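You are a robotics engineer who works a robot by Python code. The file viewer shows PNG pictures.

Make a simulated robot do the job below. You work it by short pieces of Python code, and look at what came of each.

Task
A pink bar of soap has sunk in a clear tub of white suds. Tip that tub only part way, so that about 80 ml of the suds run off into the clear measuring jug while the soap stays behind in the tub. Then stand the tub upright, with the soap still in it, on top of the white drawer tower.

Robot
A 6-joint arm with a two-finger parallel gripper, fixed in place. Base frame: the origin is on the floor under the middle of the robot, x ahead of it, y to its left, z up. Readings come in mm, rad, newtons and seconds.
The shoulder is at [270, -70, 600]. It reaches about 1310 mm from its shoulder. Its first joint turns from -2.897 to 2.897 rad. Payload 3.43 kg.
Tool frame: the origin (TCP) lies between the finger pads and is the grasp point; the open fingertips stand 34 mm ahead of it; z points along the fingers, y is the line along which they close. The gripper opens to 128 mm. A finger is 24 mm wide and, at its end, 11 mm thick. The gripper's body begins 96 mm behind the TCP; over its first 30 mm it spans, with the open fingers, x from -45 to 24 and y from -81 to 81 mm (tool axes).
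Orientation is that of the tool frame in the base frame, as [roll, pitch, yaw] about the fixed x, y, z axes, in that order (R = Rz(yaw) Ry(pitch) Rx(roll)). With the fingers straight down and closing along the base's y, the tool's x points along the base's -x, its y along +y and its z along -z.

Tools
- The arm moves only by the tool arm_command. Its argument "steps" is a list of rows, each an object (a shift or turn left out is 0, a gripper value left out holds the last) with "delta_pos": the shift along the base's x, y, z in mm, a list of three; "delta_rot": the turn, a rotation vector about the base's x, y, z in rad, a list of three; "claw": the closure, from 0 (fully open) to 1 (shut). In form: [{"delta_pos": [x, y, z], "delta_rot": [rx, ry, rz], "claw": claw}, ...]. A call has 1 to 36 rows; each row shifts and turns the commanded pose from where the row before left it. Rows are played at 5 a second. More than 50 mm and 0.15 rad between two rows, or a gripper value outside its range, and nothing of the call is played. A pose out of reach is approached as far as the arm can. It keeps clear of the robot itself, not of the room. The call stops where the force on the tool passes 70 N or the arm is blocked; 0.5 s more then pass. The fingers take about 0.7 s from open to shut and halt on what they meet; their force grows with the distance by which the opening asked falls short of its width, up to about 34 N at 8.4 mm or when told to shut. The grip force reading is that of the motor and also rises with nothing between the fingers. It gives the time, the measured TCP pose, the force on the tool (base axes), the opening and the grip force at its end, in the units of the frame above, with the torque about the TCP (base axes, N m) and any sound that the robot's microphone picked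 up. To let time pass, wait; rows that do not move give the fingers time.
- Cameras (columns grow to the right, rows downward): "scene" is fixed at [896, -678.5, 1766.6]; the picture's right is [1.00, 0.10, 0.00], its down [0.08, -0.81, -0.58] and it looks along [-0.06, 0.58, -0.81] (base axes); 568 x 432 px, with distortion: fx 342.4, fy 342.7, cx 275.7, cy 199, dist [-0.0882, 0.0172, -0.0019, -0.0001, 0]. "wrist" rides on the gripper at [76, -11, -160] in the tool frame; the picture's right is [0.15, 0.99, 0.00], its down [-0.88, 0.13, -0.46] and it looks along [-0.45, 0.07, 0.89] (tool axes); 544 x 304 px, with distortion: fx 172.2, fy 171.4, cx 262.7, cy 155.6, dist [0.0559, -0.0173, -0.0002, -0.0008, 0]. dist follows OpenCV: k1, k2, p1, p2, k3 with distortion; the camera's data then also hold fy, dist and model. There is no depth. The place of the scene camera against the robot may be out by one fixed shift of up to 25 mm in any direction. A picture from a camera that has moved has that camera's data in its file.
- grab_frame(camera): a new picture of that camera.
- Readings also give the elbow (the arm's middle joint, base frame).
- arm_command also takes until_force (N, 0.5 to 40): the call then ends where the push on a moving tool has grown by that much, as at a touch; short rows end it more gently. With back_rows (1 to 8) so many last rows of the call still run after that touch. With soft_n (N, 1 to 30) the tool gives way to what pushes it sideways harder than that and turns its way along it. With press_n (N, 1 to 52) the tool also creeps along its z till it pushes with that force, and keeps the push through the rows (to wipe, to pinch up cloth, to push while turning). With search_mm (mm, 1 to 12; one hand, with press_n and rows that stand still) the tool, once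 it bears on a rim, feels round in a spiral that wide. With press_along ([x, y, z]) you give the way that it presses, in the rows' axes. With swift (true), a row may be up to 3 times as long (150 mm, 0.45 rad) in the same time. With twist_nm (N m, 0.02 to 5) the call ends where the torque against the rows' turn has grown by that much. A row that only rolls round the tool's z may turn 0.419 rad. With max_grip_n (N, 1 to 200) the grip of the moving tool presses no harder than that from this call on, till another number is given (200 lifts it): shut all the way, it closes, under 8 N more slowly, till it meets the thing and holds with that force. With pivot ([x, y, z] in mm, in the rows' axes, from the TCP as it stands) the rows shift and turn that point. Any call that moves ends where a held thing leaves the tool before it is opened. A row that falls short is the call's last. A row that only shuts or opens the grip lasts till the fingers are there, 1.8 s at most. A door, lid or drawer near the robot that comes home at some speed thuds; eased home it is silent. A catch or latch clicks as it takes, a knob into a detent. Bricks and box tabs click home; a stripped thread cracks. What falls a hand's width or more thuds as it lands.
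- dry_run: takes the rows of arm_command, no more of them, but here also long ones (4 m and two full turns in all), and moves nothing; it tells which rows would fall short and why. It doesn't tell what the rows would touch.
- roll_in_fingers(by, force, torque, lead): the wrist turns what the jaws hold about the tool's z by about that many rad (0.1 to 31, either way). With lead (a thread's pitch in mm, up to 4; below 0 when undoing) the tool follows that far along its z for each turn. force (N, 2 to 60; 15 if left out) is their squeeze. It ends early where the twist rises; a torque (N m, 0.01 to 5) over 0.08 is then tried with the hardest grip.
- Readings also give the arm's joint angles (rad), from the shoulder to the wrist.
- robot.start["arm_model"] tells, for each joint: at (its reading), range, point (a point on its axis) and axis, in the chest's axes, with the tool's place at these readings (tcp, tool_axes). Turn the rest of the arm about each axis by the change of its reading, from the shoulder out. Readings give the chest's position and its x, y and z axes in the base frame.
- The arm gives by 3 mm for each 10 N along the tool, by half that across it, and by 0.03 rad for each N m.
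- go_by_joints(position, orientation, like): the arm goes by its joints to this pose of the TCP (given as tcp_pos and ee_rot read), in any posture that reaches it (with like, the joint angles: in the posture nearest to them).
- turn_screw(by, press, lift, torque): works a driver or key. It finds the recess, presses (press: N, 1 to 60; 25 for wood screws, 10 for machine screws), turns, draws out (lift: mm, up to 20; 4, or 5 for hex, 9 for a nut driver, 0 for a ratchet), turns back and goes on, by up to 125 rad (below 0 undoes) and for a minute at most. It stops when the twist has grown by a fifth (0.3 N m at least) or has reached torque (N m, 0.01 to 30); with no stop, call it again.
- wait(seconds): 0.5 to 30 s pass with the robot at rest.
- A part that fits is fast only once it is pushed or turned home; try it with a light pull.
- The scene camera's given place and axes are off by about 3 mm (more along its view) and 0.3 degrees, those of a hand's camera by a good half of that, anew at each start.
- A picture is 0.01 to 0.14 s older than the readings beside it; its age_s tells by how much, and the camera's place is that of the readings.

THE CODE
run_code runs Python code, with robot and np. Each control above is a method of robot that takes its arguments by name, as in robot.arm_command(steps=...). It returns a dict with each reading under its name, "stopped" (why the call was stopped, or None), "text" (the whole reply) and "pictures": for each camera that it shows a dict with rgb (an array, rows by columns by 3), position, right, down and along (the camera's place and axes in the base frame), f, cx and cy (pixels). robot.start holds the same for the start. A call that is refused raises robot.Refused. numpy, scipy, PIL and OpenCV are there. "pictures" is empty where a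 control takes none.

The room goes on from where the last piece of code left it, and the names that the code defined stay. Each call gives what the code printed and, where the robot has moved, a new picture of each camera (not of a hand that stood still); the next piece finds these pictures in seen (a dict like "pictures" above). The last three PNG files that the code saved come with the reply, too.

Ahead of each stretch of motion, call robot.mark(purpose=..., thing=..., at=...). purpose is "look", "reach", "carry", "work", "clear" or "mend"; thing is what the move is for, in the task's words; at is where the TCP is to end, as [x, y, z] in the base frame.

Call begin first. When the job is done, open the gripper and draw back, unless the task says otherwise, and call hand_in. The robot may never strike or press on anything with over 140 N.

Request:
begin()

```text
The code runs in /workdir/runs/start0.
time: 0.0
tcp_pos: [685.5, 24.1, 1118.1]
ee_rot: [3.14, -0.003, -3.142]
ft_force: [0.0, 0.4, -0.1]
torque: [0.0, 0.03, -0.02]
opening: 128.0
grasp_force: 0.0
joint angles: [-0.227, -0.119, 0.0, 1.367, 0.0, 1.894, 0.227]
elbow: [247.7, -73.7, 1174.0]
chest position: [271.0, -0.4, 598.1]
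chest axes: [[1.0, -0.0002, -0.0014], [0.0002, 1.0, 0.0005], [0.0014, -0.0005, 1.0]]
at 0 s; pictures: scene, wrist
```

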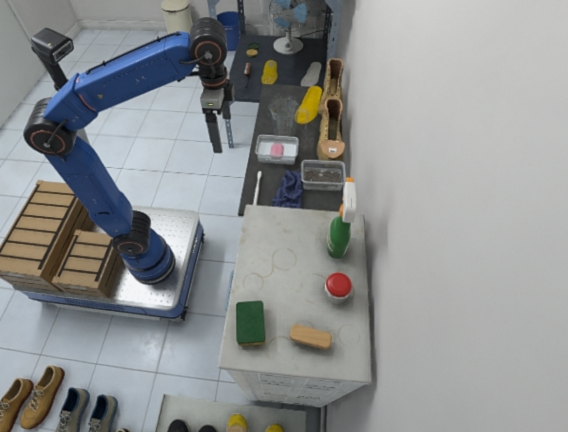

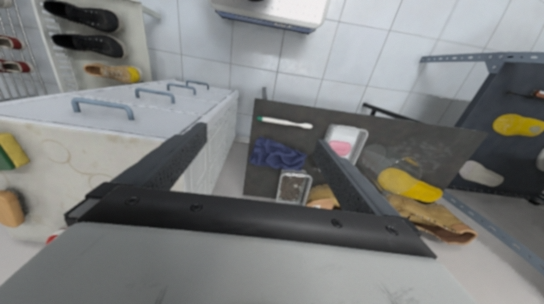

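```python
import cv2, os
from PIL import Image
print(robot.start.keys())
print(robot.start['text'])
print(robot.start['arm_model'])
P=robot.start['pictures']
for k,p in P.items():
    print(k,{a:b for a,b in p.items() if a!='rgb'})
def up(p,name,box=None,s=3):
    im=Image.fromarray(p['rgb'])
    if box: im=im.crop(box)
    im=im.resize((im.width*s,im.height*s),Image.BICUBIC); im.save(name)
up(P['scene'],'a.png',(220,30,380,240),6)
up(P['wrist'],'b.png',(200,70,500,260),5)
up(P['scene'],'c.png',None,3)
```

```text
dict_keys(['stopped', 'text', 'time', 'tcp_pos', 'ee_rot', 'ft_force', 'torque', 'opening', 'grasp_force', 'joint angles', 'elbow', 'chest position', 'chest axes', 'pictures', 'arm_model'])
time: 0.0
tcp_pos: [685.5, 24.1, 1118.1]
ee_rot: [3.14, -0.003, -3.142]
ft_force: [0.0, 0.4, -0.1]
torque: [0.0, 0.03, -0.02]
opening: 128.0
grasp_force: 0.0
joint angles: [-0.227, -0.119, 0.0, 1.367, 0.0, 1.894, 0.227]
elbow: [247.7, -73.7, 1174.0]
chest position: [271.0, -0.4, 598.1]
chest axes: [[1.0, -0.0002, -0.0014], [0.0002, 1.0, 0.0005], [0.0014, -0.0005, 1.0]]
{'at': [-0.22637, -0.11833, 0.0, 1.36589, 0.0, 1.89368, 0.22689], 'range': [[-2.86234, 2.86234], [-1.46608, 2.05949], [0.0, 0.0], [0.03491, 2.56563], [-2.86234, 2.86234], [-2.00713, 2.00713], [-3.00197, 3.00197]], 'point': [[-0.6, -69.8, -163.4], [-0.8, -69.7, 1.6], [-20.8, -74.1, 172.1], [-24.0, -74.5, 575.3], [106.1, -44.5, 667.6], [412.4, 26.2, 773.3], [412.5, 26.1, 703.3]], 'axis': [[0.0014, -0.0005, -1.0], [-0.2245, 0.9745, -0.0008], [0.0, 0.0, 0.0], [-0.2245, 0.9745, -0.0008], [0.9236, 0.213, 0.3188], [-0.2244, 0.9745, -0.0009], [0.0017, -0.0005, -1.0]], 'slides': [False, False, False, False, False, False, False], 'tcp': [412.8, 26.0, 522.3], 'tool_axes': [[-1.0, 0.0005, -0.0017], [0.0005, 1.0, -0.0005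], [0.0017, -0.0005, -1.0]]}
scene {'position': array([ 896. , -678.5, 1766.6]), 'right': array([0.9951, 0.0993, 0.    ]), 'down': array([ 0.0809, -0.8107, -0.5799]), 'along': array([-0.0576,  0.577 , -0.8147]), 'f': 342.4, 'cx': 275.7, 'cy': 199.0, 'fy': 342.7, 'dist': array([-0.0882,  0.0172, -0.0019, -0.0001,  0.    ]), 'model': 'radial', 'age_s': 0.045}
wrist {'position': array([ 611. ,   14. , 1276.1]), 'right': array([-0.1433,  0.9897,  0.0013]), 'down': array([0.8813, 0.127 , 0.4551]), 'along': array([ 0.4502,  0.0664, -0.8905]), 'f': 172.2, 'cx': 262.7, 'cy': 155.6, 'fy': 171.4, 'dist': array([ 0.0559, -0.0173, -0.0002, -0.0008,  0.    ]), 'model': 'radial', 'age_s': 0.027}
at 0 s; pictures: a.png, b.png, c.png
```

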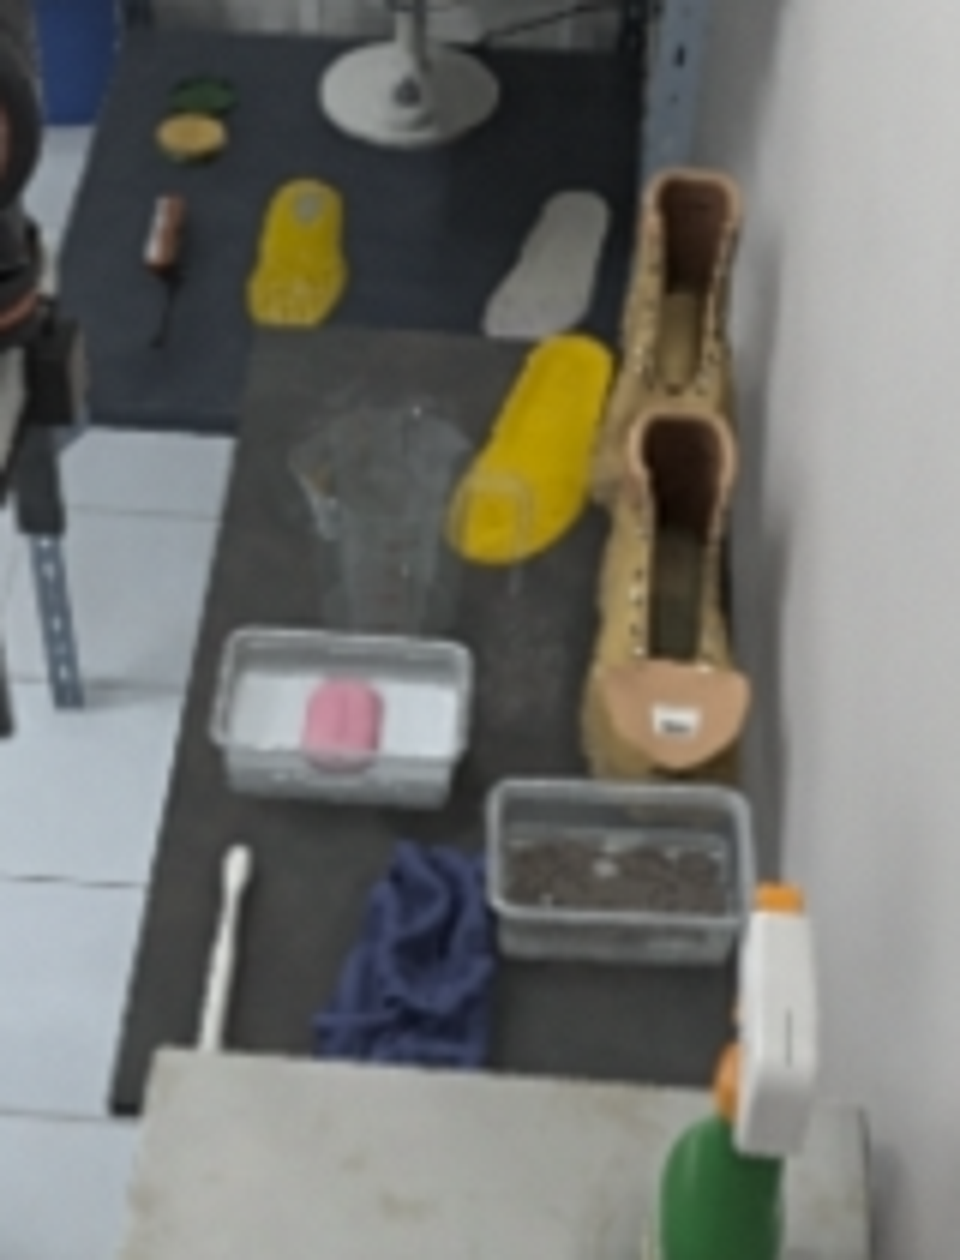

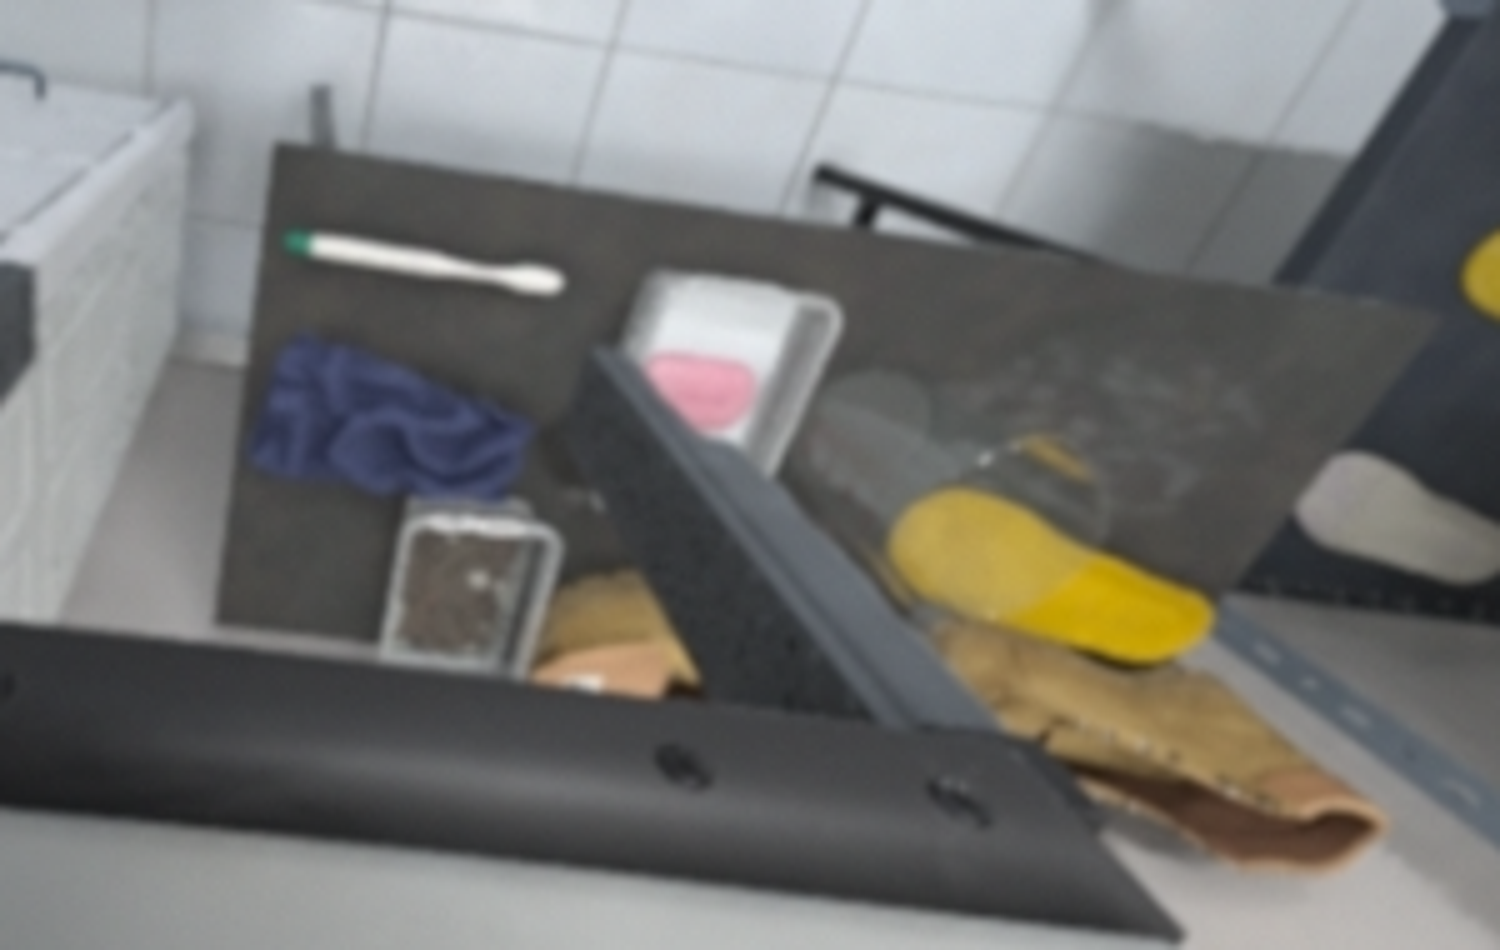

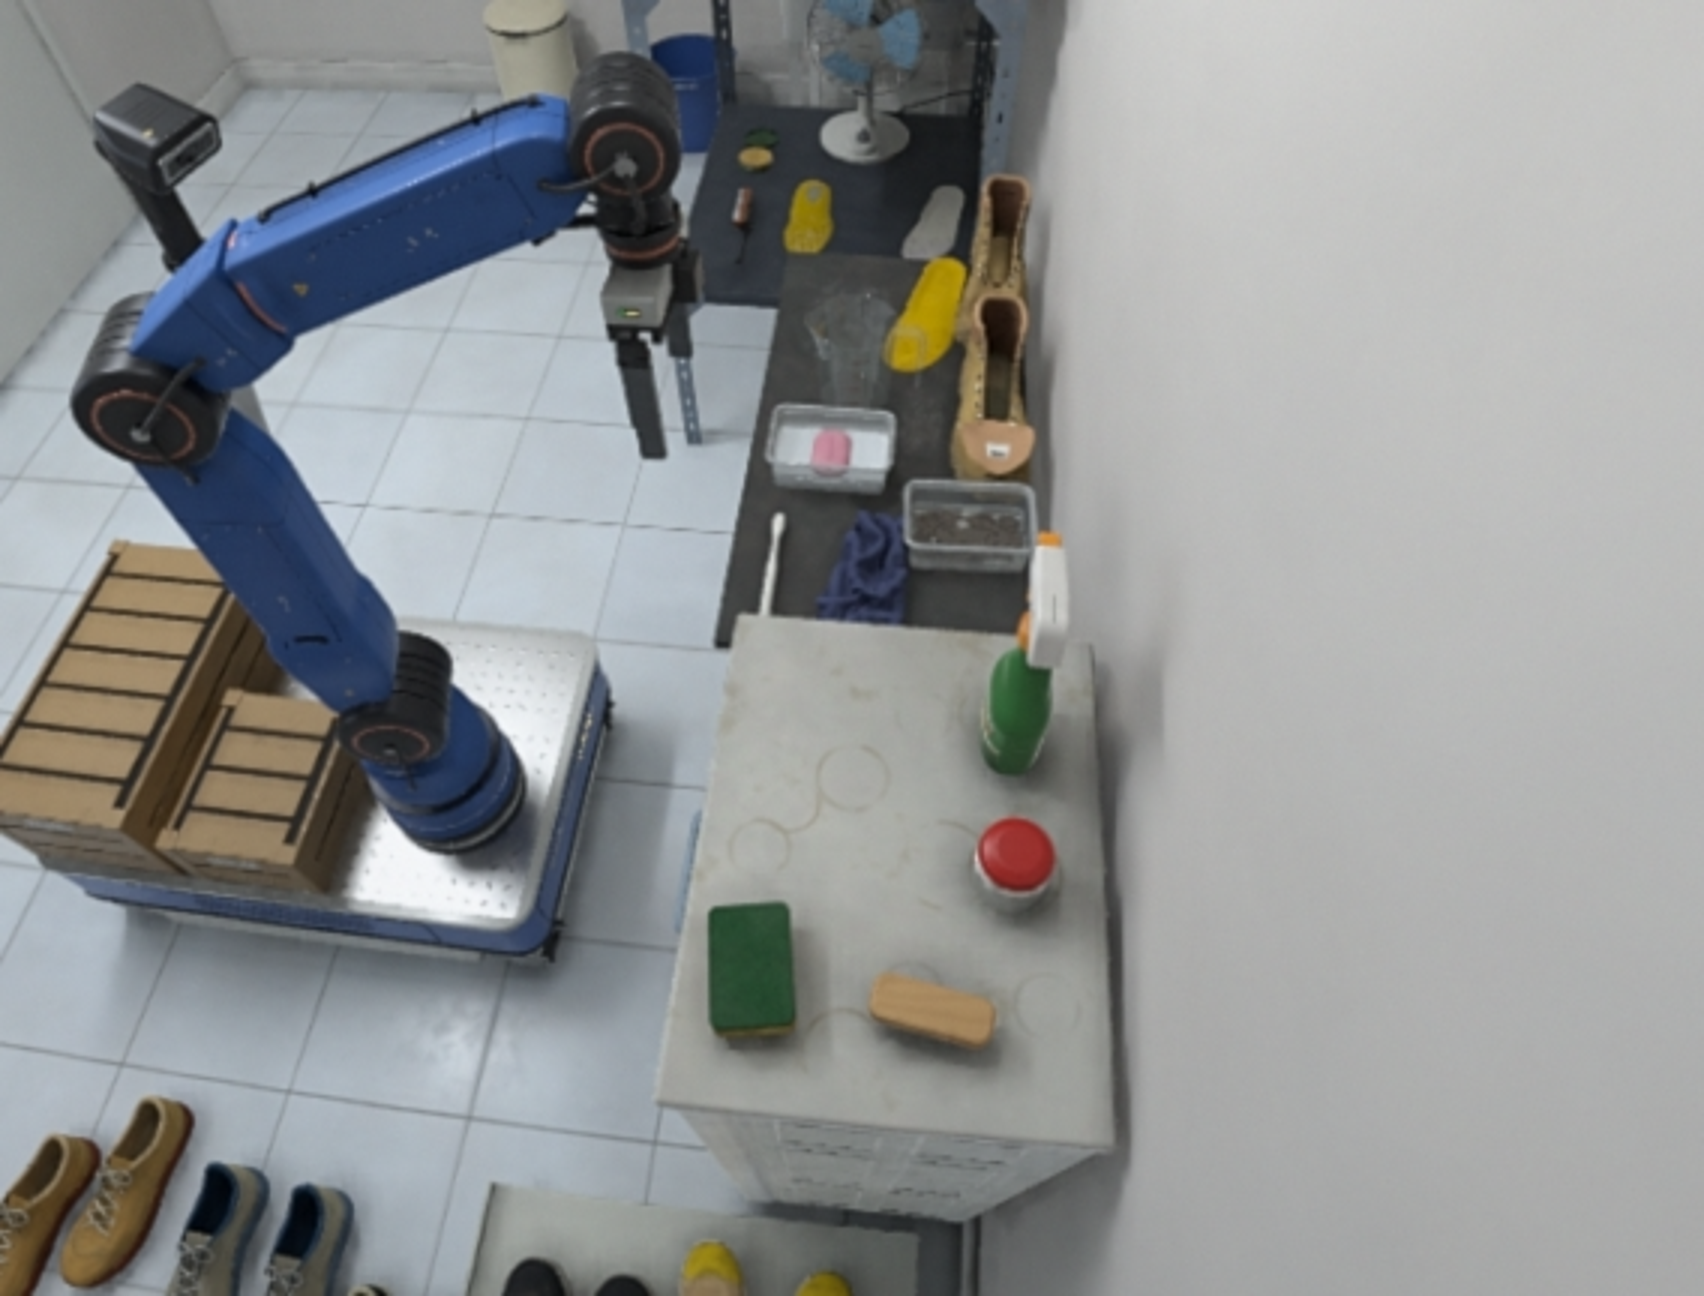

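```python
from scipy.spatial.transform import Rotation as Rot
from scipy.optimize import least_squares
np.set_printoptions(precision=3,suppress=True)
def K(p): return np.array([[p['f'],0,p['cx']],[0,p['fy'],p['cy']],[0,0,1.]])
def Rc(p): return np.array([p['right'],p['down'],p['along']])
def ray(p,uv):
    x=cv2.undistortPointsIter(np.array([[uv]],float),K(p),np.array(p['dist']),None,None,(3,100,1e-9))[0,0]
    d=Rc(p).T@np.array([x[0],x[1],1]); return d/np.linalg.norm(d)
def proj(p,X):
    X=np.atleast_2d(np.array(X,float)); Xc=(X-p['position'])@Rc(p).T
    return cv2.projectPoints(Xc,np.zeros(3),np.zeros(3),K(p),np.array(p['dist']))[0][:,0]
def onz(p,uv,z):
    d=ray(p,uv); return p['position']+d*(z-p['position'][2])/d[2]
def tri(*obs):
    A=np.zeros((3,3));b=np.zeros(3)
    for p,uv in obs:
        d=ray(p,uv);M=np.eye(3)-np.outer(d,d);A+=M;b+=M@p['position']
    X=np.linalg.solve(A,b)
    return X,[round(float(np.linalg.norm(np.cross(X-p['position'],ray(p,uv)))),1) for p,uv in obs]
def grab(cam,n=8):
    ps=[robot.grab_frame(camera=cam)['pictures'][cam] for i in range(n)]
    p=dict(ps[-1]); p['fl']=np.mean([q['rgb'].astype(float) for q in ps],0); p['rgb']=np.clip(p['fl']+.5,0,255).astype(np.uint8); p['sd']=np.std([q['rgb'].astype(float) for q in ps],0).mean()
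    return p
def show(p,name,box=None,s=4,lo=None,hi=None,pts=None,grid=10,lines=None):
    im=p.get('fl',p['rgb']).astype(np.float32)
    if box is None: box=(0,0,im.shape[1],im.shape[0])
    im=im[box[1]:box[3],box[0]:box[2]]
    im=cv2.resize(im,None,fx=s,fy=s,interpolation=cv2.INTER_CUBIC)
    if lo is not None: im=(im-lo)/(hi-lo)*255
    im=np.ascontiguousarray(np.clip(im,0,255).astype(np.uint8))
    T=lambda u,v:(int(round((u-box[0]+.5)*s-.5)),int(round((v-box[1]+.5)*s-.5)))
    if grid:
        for u in range(-(-box[0]//grid)*grid,box[2],grid):
            x,_=T(u,0); cv2.line(im,(x,0),(x,8),(255,255,0),1); cv2.putText(im,str(u),(x-12,22),0,.4,(255,60,0),1)
            for v in range(-(-box[1]//grid)*grid,box[3],grid): cv2.circle(im,T(u,v),1,(0,255,255),-1)
        for v in range(-(-box[1]//grid)*grid,box[3],grid):
            _,y=T(0,v); cv2.line(im,(0,y),(8,y),(255,255,0),1); cv2.putText(im,str(v),(10,y+4),0,.4,(255,60,0),1)
    if pts is not None:
        for u,v in proj(p,pts): 
            if abs(u)<1e4 and abs(v)<1e4: cv2.circle(im,T(u,v),2,(255,0,0),-1)
    Image.fromarray(im).save(name)
S0=grab('scene');W0=grab('wrist');print(S0['sd'],W0['sd'])
show(S0,'a.png',(235,75,335,180),12,20,200)
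show(W0,'b.png',(310,110,450,210),10,20,200)
```

```text
0.6911010086091209 4.6222407614599215
at 0 s; pictures: a.png, b.png
```

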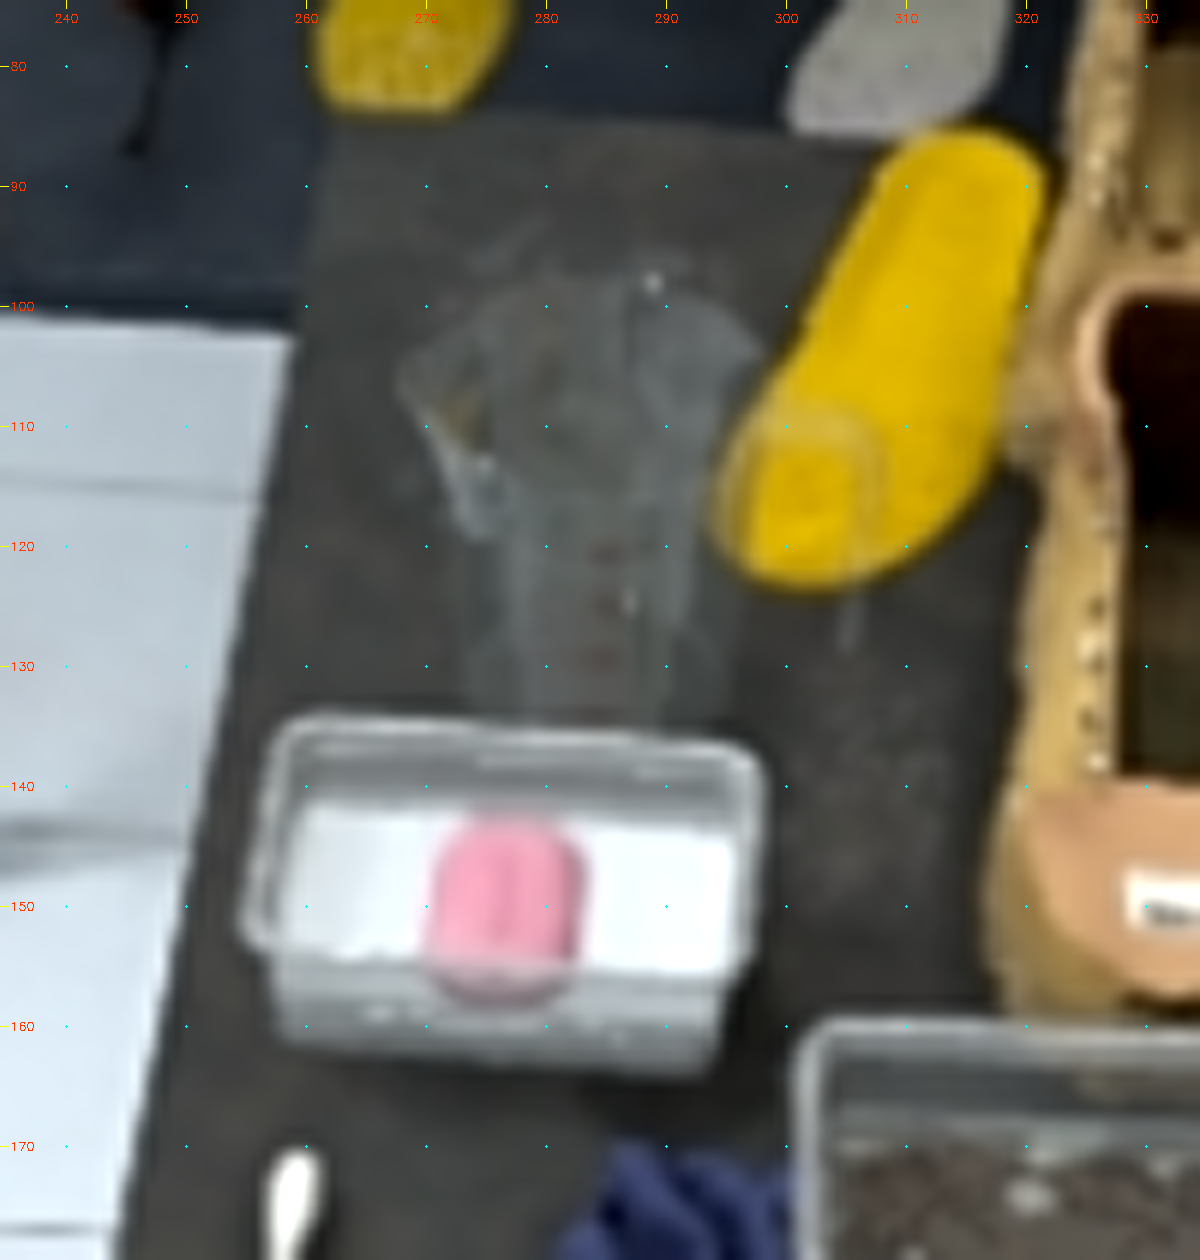

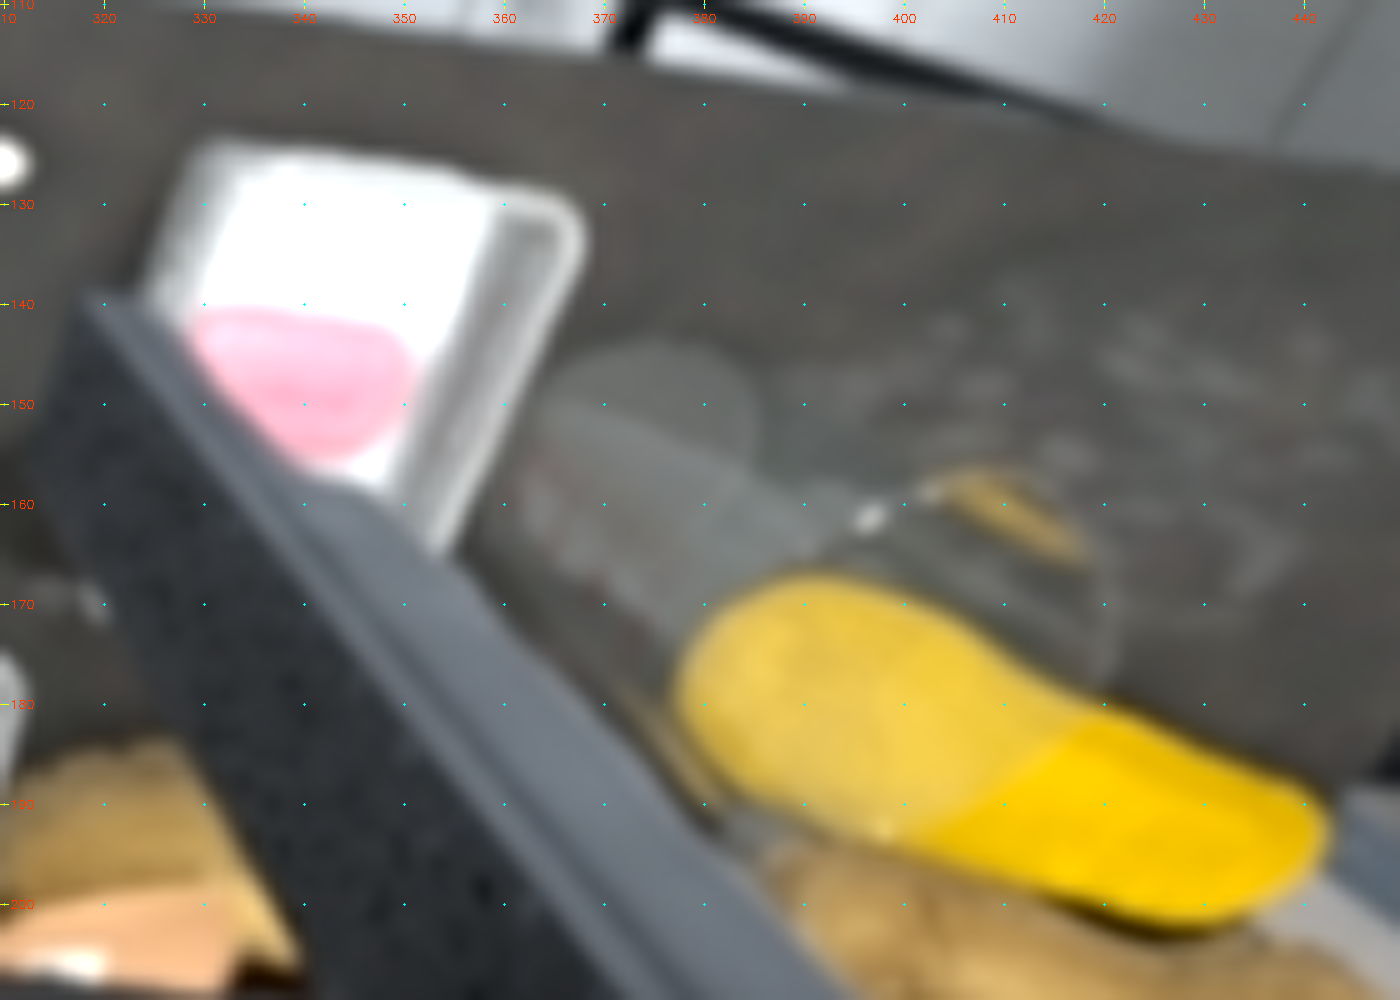

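```python
show(S0,'a.png',(210,150,390,400),6)
show(W0,'b.png',(0,60,290,260),6)
show(W0,'c.png',(240,80,500,230),6)
for n,a,b in [('bench near-left corner',(238,213),(254.8,98.5)),('bench far-left',(262,83.5),(488,131.5)),('brush head',(259.3,170.5),(312.5,126)),('soap',(276.7,149),(340,147.5)),('tub rim far-left',(258,134.5),(369,129)),('insole heel',(315,85.3),(442.5,193)),('insole toe',(302,123.5),(377,178)),('spout',(268,106),(407,156.5))]:
    print(n,tri((S0,a),(W0,b)))
```

```text
bench near-left corner (array([694.776,  -0.713, 706.45 ]), [7.3, 7.3])
bench far-left (array([692.26 , 704.245, 764.223]), [3.4, 3.4])
brush head (array([749.759, 193.863, 730.149]), [8.0, 8.0])
soap (array([806.219, 297.953, 749.171]), [5.9, 5.9])
tub rim far-left (array([724.943, 341.627, 781.274]), [6.3, 6.3])
insole heel (array([947.202, 758.394, 731.753]), [1.8, 1.8])
insole toe (array([900.121, 459.455, 754.667]), [8.3, 8.3])
spout (array([759.018, 397.052, 883.169]), [3.1, 3.1])
at 0 s; pictures: a.png, b.png, c.png
```

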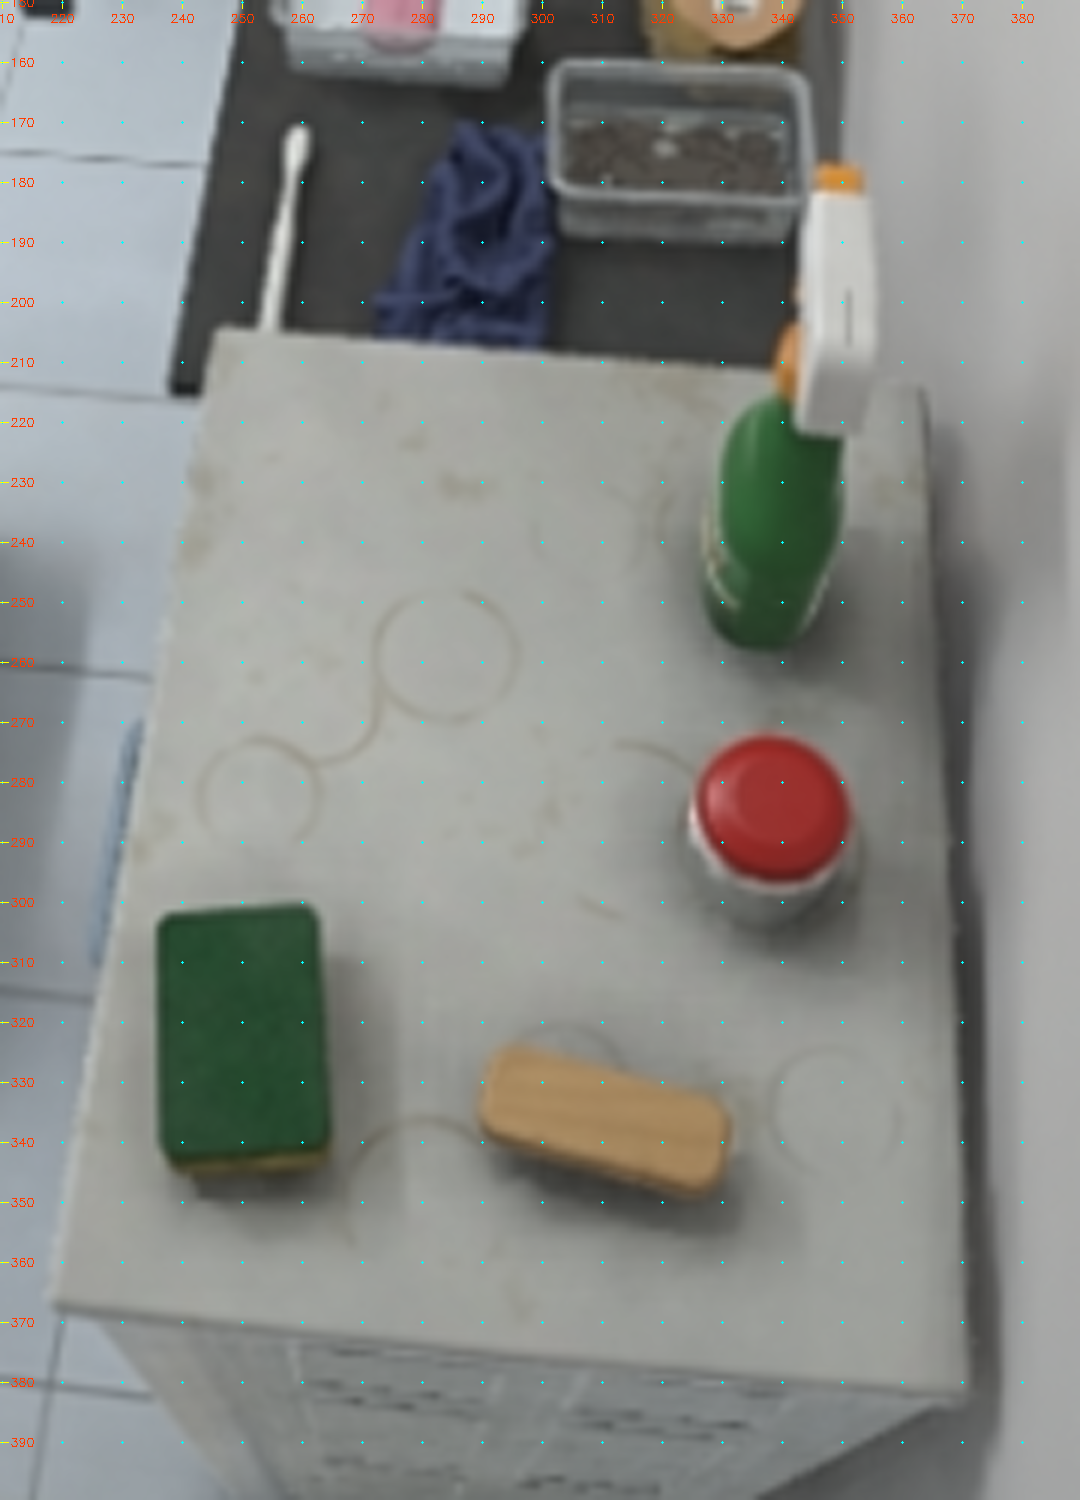

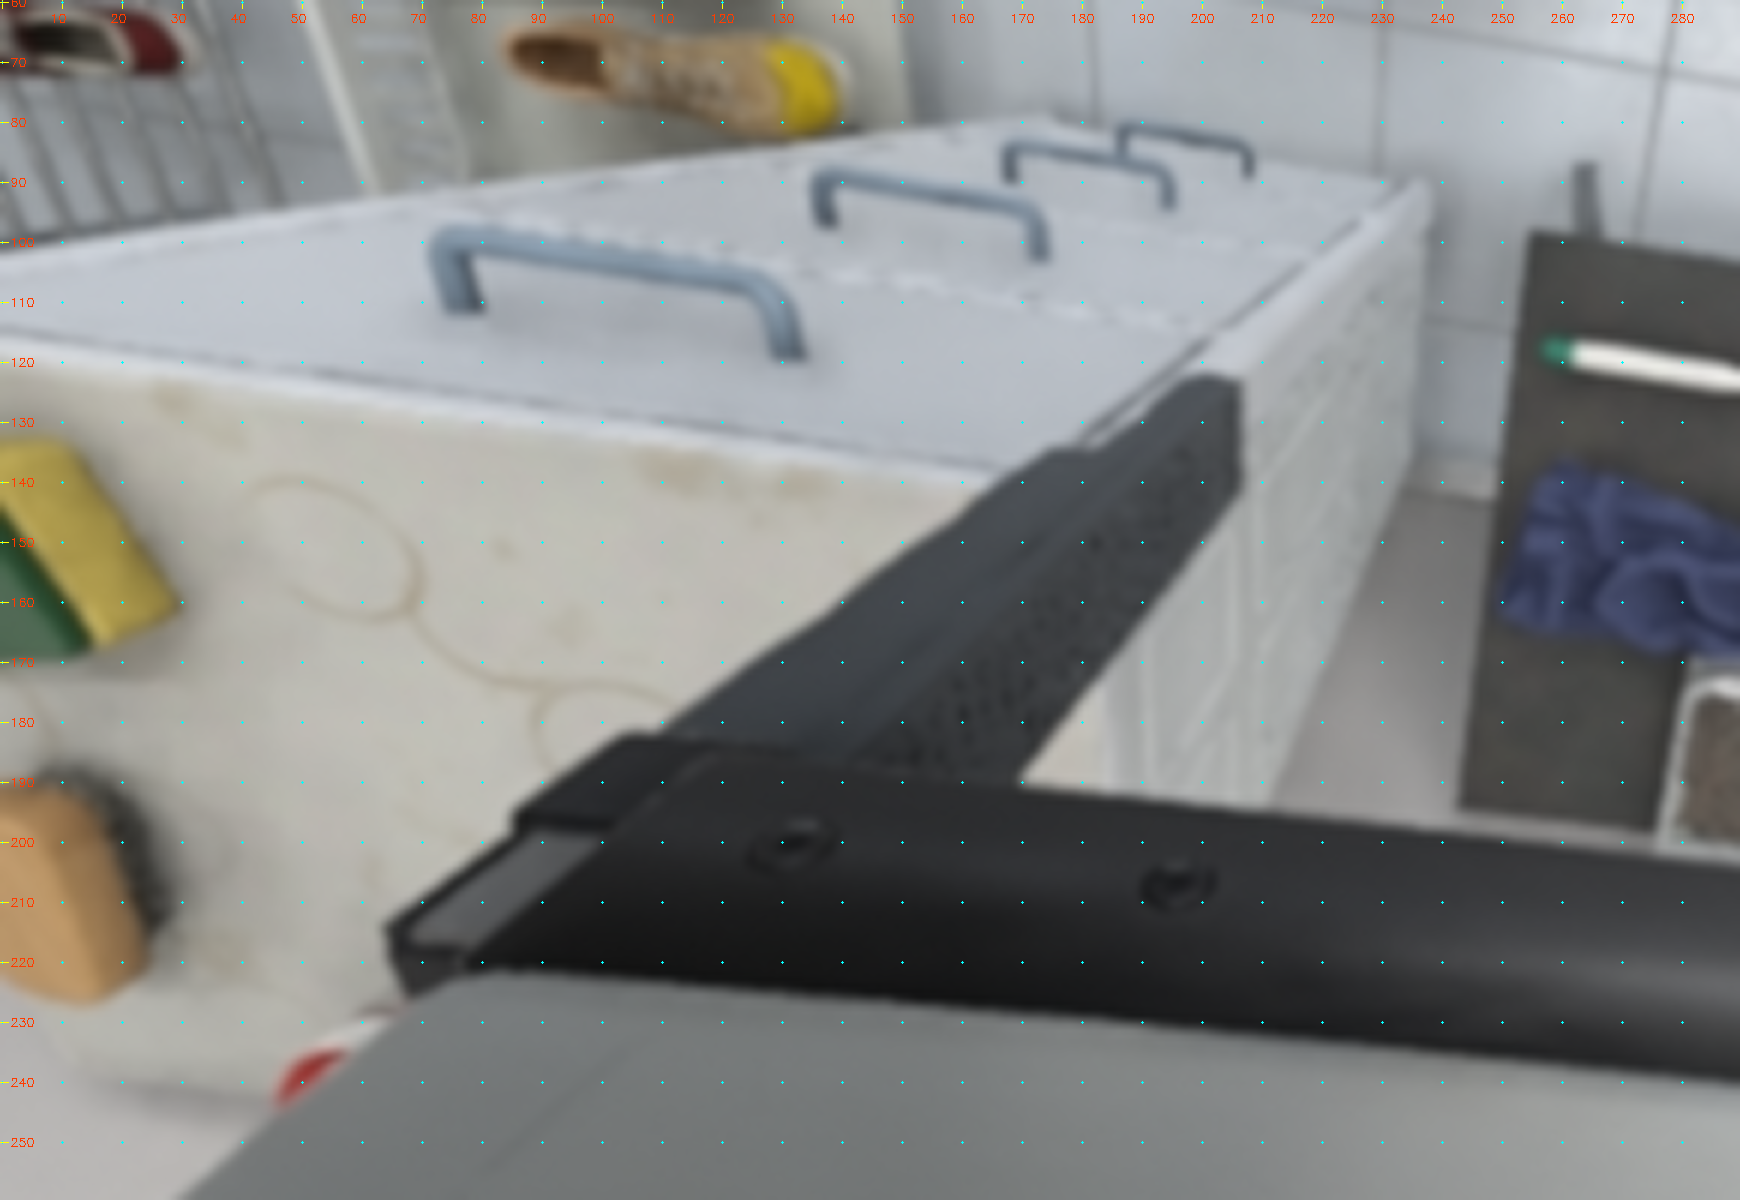

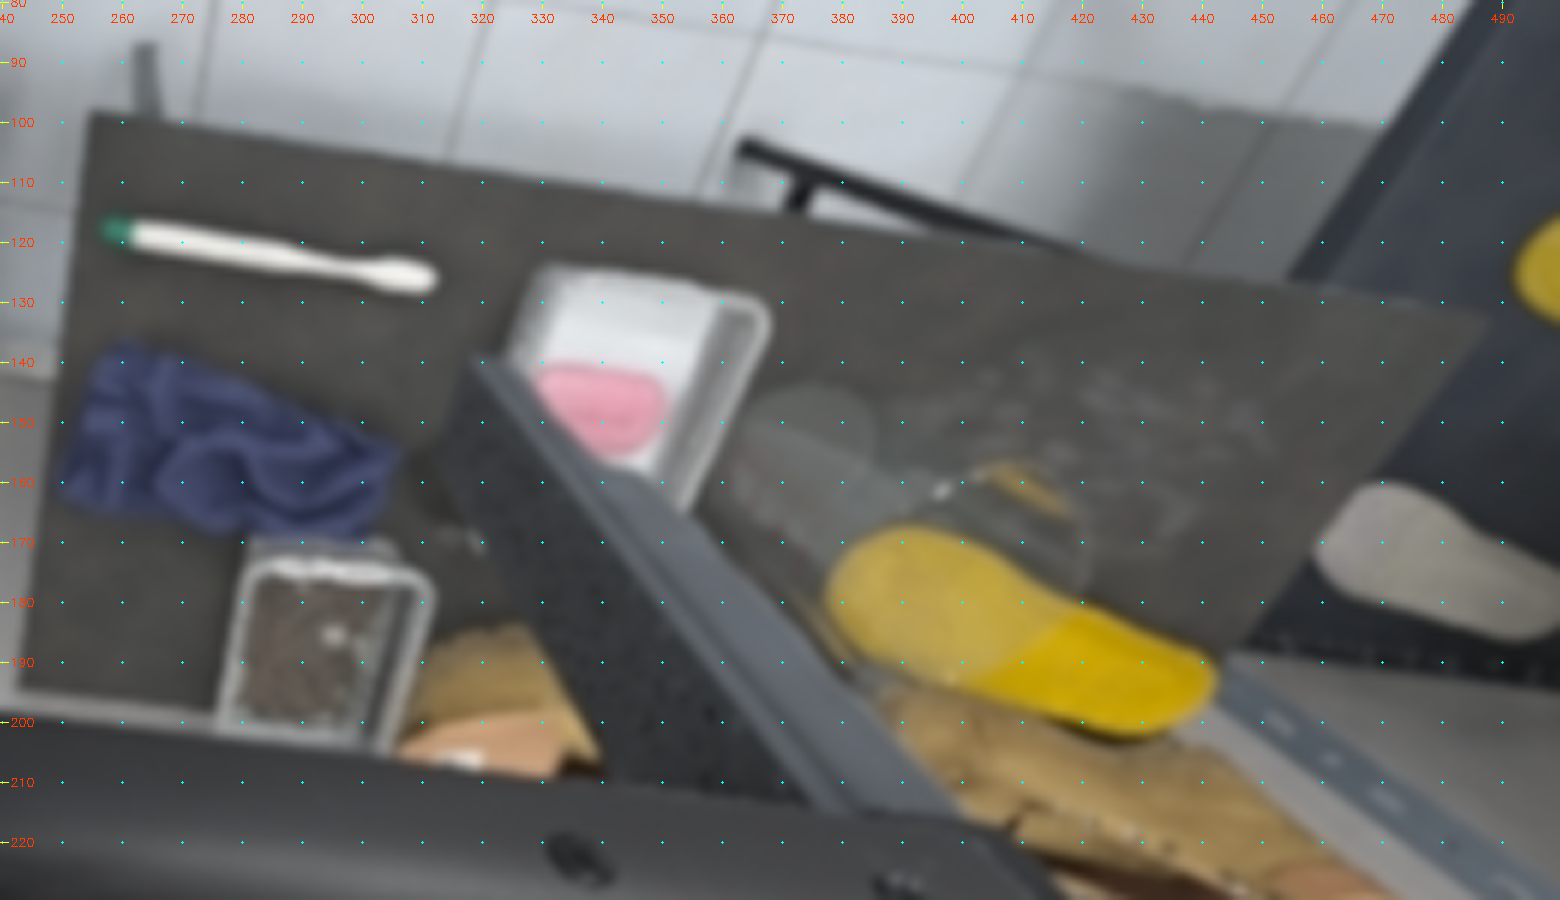

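```python
def RT(r): return Rot.from_euler('xyz',r['ee_rot']).as_matrix(), np.array(r['tcp_pos'],float)
R0,t0=RT(robot.start)
tips=np.array([[x,y,34] for x in(-12,12) for y in(-75,-64,64,75)])@R0.T+t0
print(proj(S0,tips))
show(S0,'a.png',(190,80,250,165),14,pts=tips)
show(W0,'b.png',(170,100,350,200),8,pts=tips)
```

```text
[[226.008 151.555]
 [226.75  148.622]
 [234.726 117.312]
 [235.359 114.844]
 [217.365 150.922]
 [218.165 147.999]
 [226.764 116.792]
 [227.447 114.331]]
at 0 s; pictures: a.png, b.png
```

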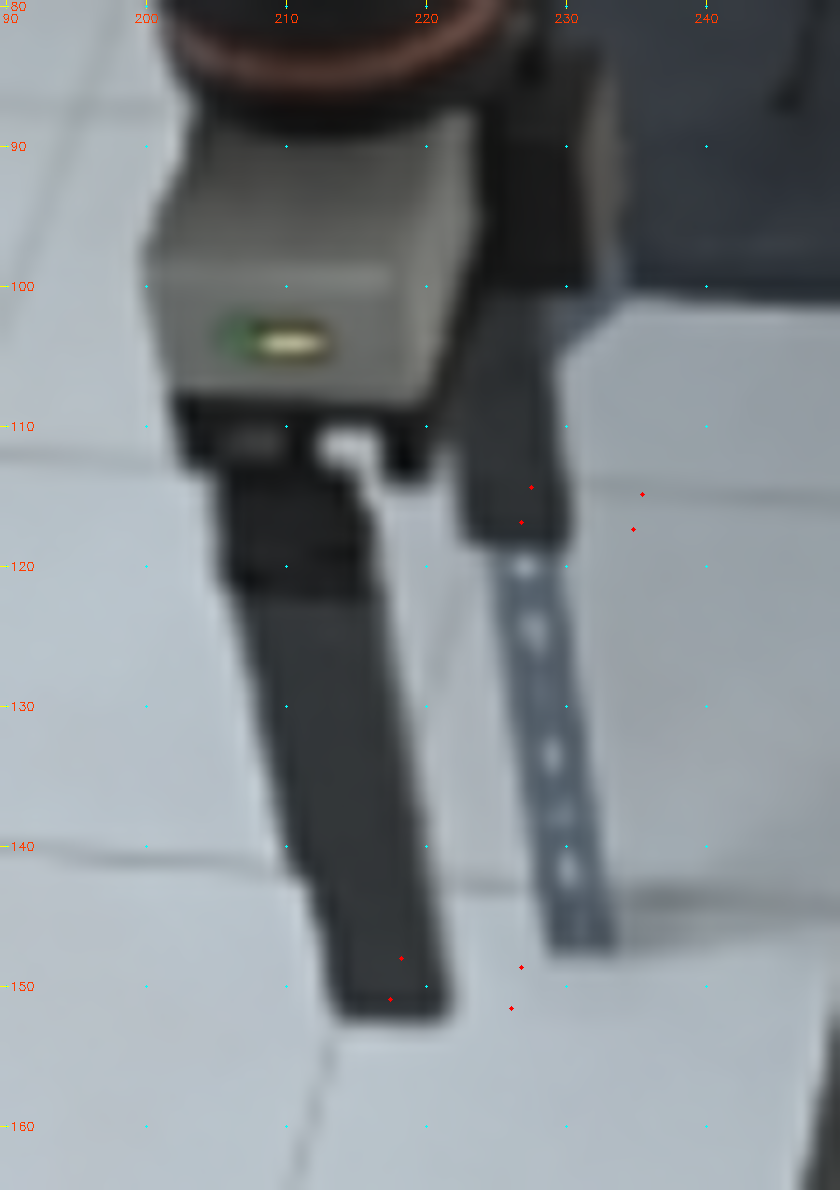

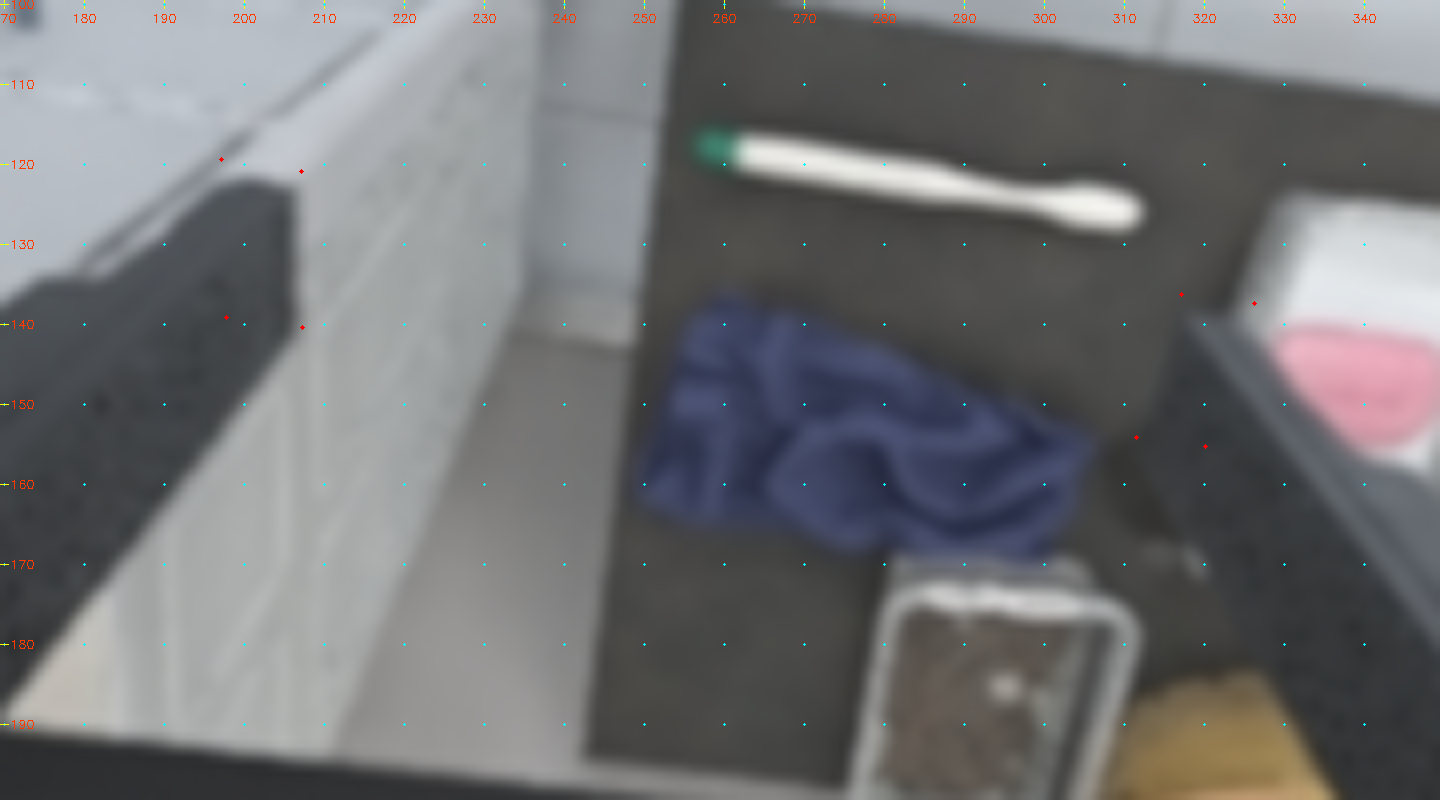

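```python
def adj(p,dt,dr):
    q=dict(p);M=Rot.from_rotvec(dr).as_matrix()
    q['position']=p['position']+dt
    for k in('right','down','along'): q[k]=M@p[k]
    return q
L=[('b',(238,212.8),(254.6,98.2)),('b',(262.3,83.3),(488,131.5)),('',(259.3,170.3),(312.5,126)),('',(276.7,149),(340,147.5)),('',(320.3,174),(295,185.3)),
('t',(252.7,282.3),(56,151)),('t',(252,262.5),(83.5,151.5)),('t',(233,291),(28,126)),('t',(242,241.5),(113,138)),('',(262.5,300.5),(14,168)),('t',(261.5,276.8),(68,160.5))]
known=[(tips[0],(221.9,152.8)),(tips[4],(213.3,152.3)),(tips[2],(230.5,118.9)),(tips[6],(222.6,118.3))]
def res(x):
    s=adj(S0,x[:3],x[3:6]);w=adj(W0,x[6:9],x[9:12]);r=[x[:3]/12,x[3:6]/.004,x[6:9]/1.5,x[9:12]/.0025]
    for i,(k,a,b) in enumerate(L):
        X=x[14+3*i:17+3*i]
        r+=[(proj(s,X)[0]-a)/.6,(proj(w,X)[0]-b)/.8]
        if k: r.append([(X[2]-x[12 if k=='b' else 13])/.5])
    for X,a in known: r.append((proj(s,X)[0]-a)/.5)
    return np.concatenate(r)
x0=np.r_[np.zeros(12),730,1000,np.concatenate([tri((S0,a),(W0,b))[0] for k,a,b in L])]
o=least_squares(res,x0,x_scale='jac');x=o.x
print(o.cost,x[:14],np.sqrt(np.diag(np.linalg.inv(o.jac.T@o.jac)))[:14]);print(x[14:].reshape(-1,3))
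sc=x[:6].copy();S=adj(S0,x[:3],x[3:6]);W=adj(W0,x[6:9],x[9:12]);zb,zt=x[12:14]
for n,a,b in [('tub rim far-left',(258,134),(369.5,129)),('spout',(268,106),(407,156.5))]: print(n,tri((S,a),(W,b)))
print('tower',[onz(S,u,zt) for u in[(245.7,204),(363.5,214),(371,382),(218.3,366.5)]])
print('tub bottom',[onz(S,u,zb) for u in[(257.5,161.5),(293.8,164.3)]])
for h in(45,55,65):print('tub rim',h,[onz(S,u,zb+h) for u in[(257.7,133.7),(298.6,136.3),(297,157),(254.3,154)]])
```

```text
4.2025965232071965 [  8.092  -0.141   5.717   0.     -0.002  -0.005  -0.233  -0.22   -0.168
   0.      0.001   0.001 706.428 960.108] [3.634 5.622 6.974 0.003 0.004 0.003 1.239 1.421 1.437 0.002 0.002 0.002
 6.646 2.945]
[[ 700.169    1.485  706.415]
 [ 699.489  788.014  706.442]
 [ 756.865  201.796  721.152]
 [ 815.752  312.189  733.535]
 [ 999.528  199.431  727.633]
 [ 818.037 -361.311  960.005]
 [ 809.977 -309.088  960.215]
 [ 771.78  -390.487  960.227]
 [ 774.055 -249.342  959.996]
 [ 848.681 -416.182  988.82 ]
 [ 837.578 -345.579  960.099]]
tub rim far-left (array([732.235, 361.129, 764.26 ]), [0.4, 0.4])
spout (array([768.769, 424.65 , 861.275]), [1.5, 1.5])
tower [array([ 766.244, -128.633,  960.108]), array([1104.071, -131.07 ,  960.108]), array([1101.878, -567.014,  960.108]), array([ 767.771, -565.369,  960.108])]
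tub bottom [array([740.825, 259.818, 706.428]), array([891.703, 258.921, 706.428])]
tub rim 45 [array([728.712, 376.478, 751.428]), array([902.529, 377.607, 751.428]), array([902.568, 259.332, 751.428]), array([729.743, 259.067, 751.428])]
tub rim 55 [array([730.43 , 366.142, 761.428]), array([902.544, 367.261, 761.428]), array([902.583, 250.144, 761.428]), array([731.451, 249.882, 761.428])]
tub rim 65 [array([732.148, 355.807, 771.428]), array([902.559, 356.914, 771.428]), array([902.598, 240.956, 771.428]), array([733.159, 240.697, 771.428])]
at 0 s; pictures: none, as the robot has not moved
```

```python
g=robot.grab_frame(camera='wrist');print(g['text'])
for i in range(3):
    r=robot.wait(seconds=2);print(r['text'] if i==0 else (r['ft_force'],r['torque']))
print({k:v for k,v in r.items() if k not in('text','pictures')})
for z in (850,860,870):
    print(z,[onz(S,u,z) for u in[(268,106),(285,97.3),(299.5,108),(307.5,111)]])
print([onz(S,u,zb+3) for u in[(272.7,134),(295.7,135),(284,126)]],[onz(W,u,zb+3) for u in[(376,143.5),(385.5,152),(364,148),(357,161)]])
```

```text
taken
time: 2.0
tcp_pos: [685.5, 24.5, 1118.5]
ee_rot: [3.138, -0.003, -3.142]
ft_force: [0.3, -0.8, -0.7]
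mean force: [-0.06, 0.08, 0.15]
torque: [-0.02, 0.0, 0.01]
opening: 128.0
grasp_force: 0.1
joint angles: [-0.227, -0.117, 0.0, 1.365, 0.0, 1.895, 0.227]
elbow: [247.7, -73.7, 1174.0]
chest position: [271.0, -0.3, 598.1]
chest axes: [[1.0, 0.0, -0.0014], [0.0, 1.0, 0.0005], [0.0014, -0.0005, 1.0]]
([-0.1, 0.6, 0.4], [0.04, -0.02, -0.01])
([-0.2, -0.5, 0.1], [0.01, -0.02, 0.0])
{'stopped': None, 'time': 6.0, 'tcp_pos': [685.5, 24.5, 1118.4], 'ee_rot': [3.138, -0.003, -3.142], 'ft_force': [-0.2, -0.5, 0.1], 'mean force': [-0.35, -0.06, 0.06], 'torque': [0.01, -0.02, 0.0], 'opening': 128.0, 'grasp_force': 0.1, 'joint angles': [-0.227, -0.117, 0.0, 1.365, 0.0, 1.895, 0.227], 'elbow': [247.7, -73.7, 1174.0], 'chest position': [271.0, -0.3, 598.1], 'chest axes': [[1.0, 0.0, -0.0014], [0.0, 1.0, 0.0005], [0.0014, -0.0005, 1.0]]}
850 [array([767.35 , 440.654, 850.   ]), array([832.764, 503.914, 850.   ]), array([897.438, 440.783, 850.   ]), array([930.895, 425.41 , 850.   ])]
860 [array([768.833, 428.518, 860.   ]), array([833.537, 491.092, 860.   ]), array([897.51 , 428.646, 860.   ]), array([930.605, 413.44 , 860.   ])]
870 [array([770.315, 416.382, 870.   ]), array([834.311, 478.271, 870.   ]), array([897.582, 416.509, 870.   ]), array([930.314, 401.47 , 870.   ])]
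[array([787.724, 424.305, 709.428]), array([889.284, 427.917, 709.428]), array([833.31 , 480.414, 709.428])] [array([792.323, 442.458, 709.428]), array([819.083, 489.669, 709.428]), array([814.653, 409.005, 709.428]), array([868.784, 405.542, 709.428])]
at 6 s; pictures: scene, wrist
```

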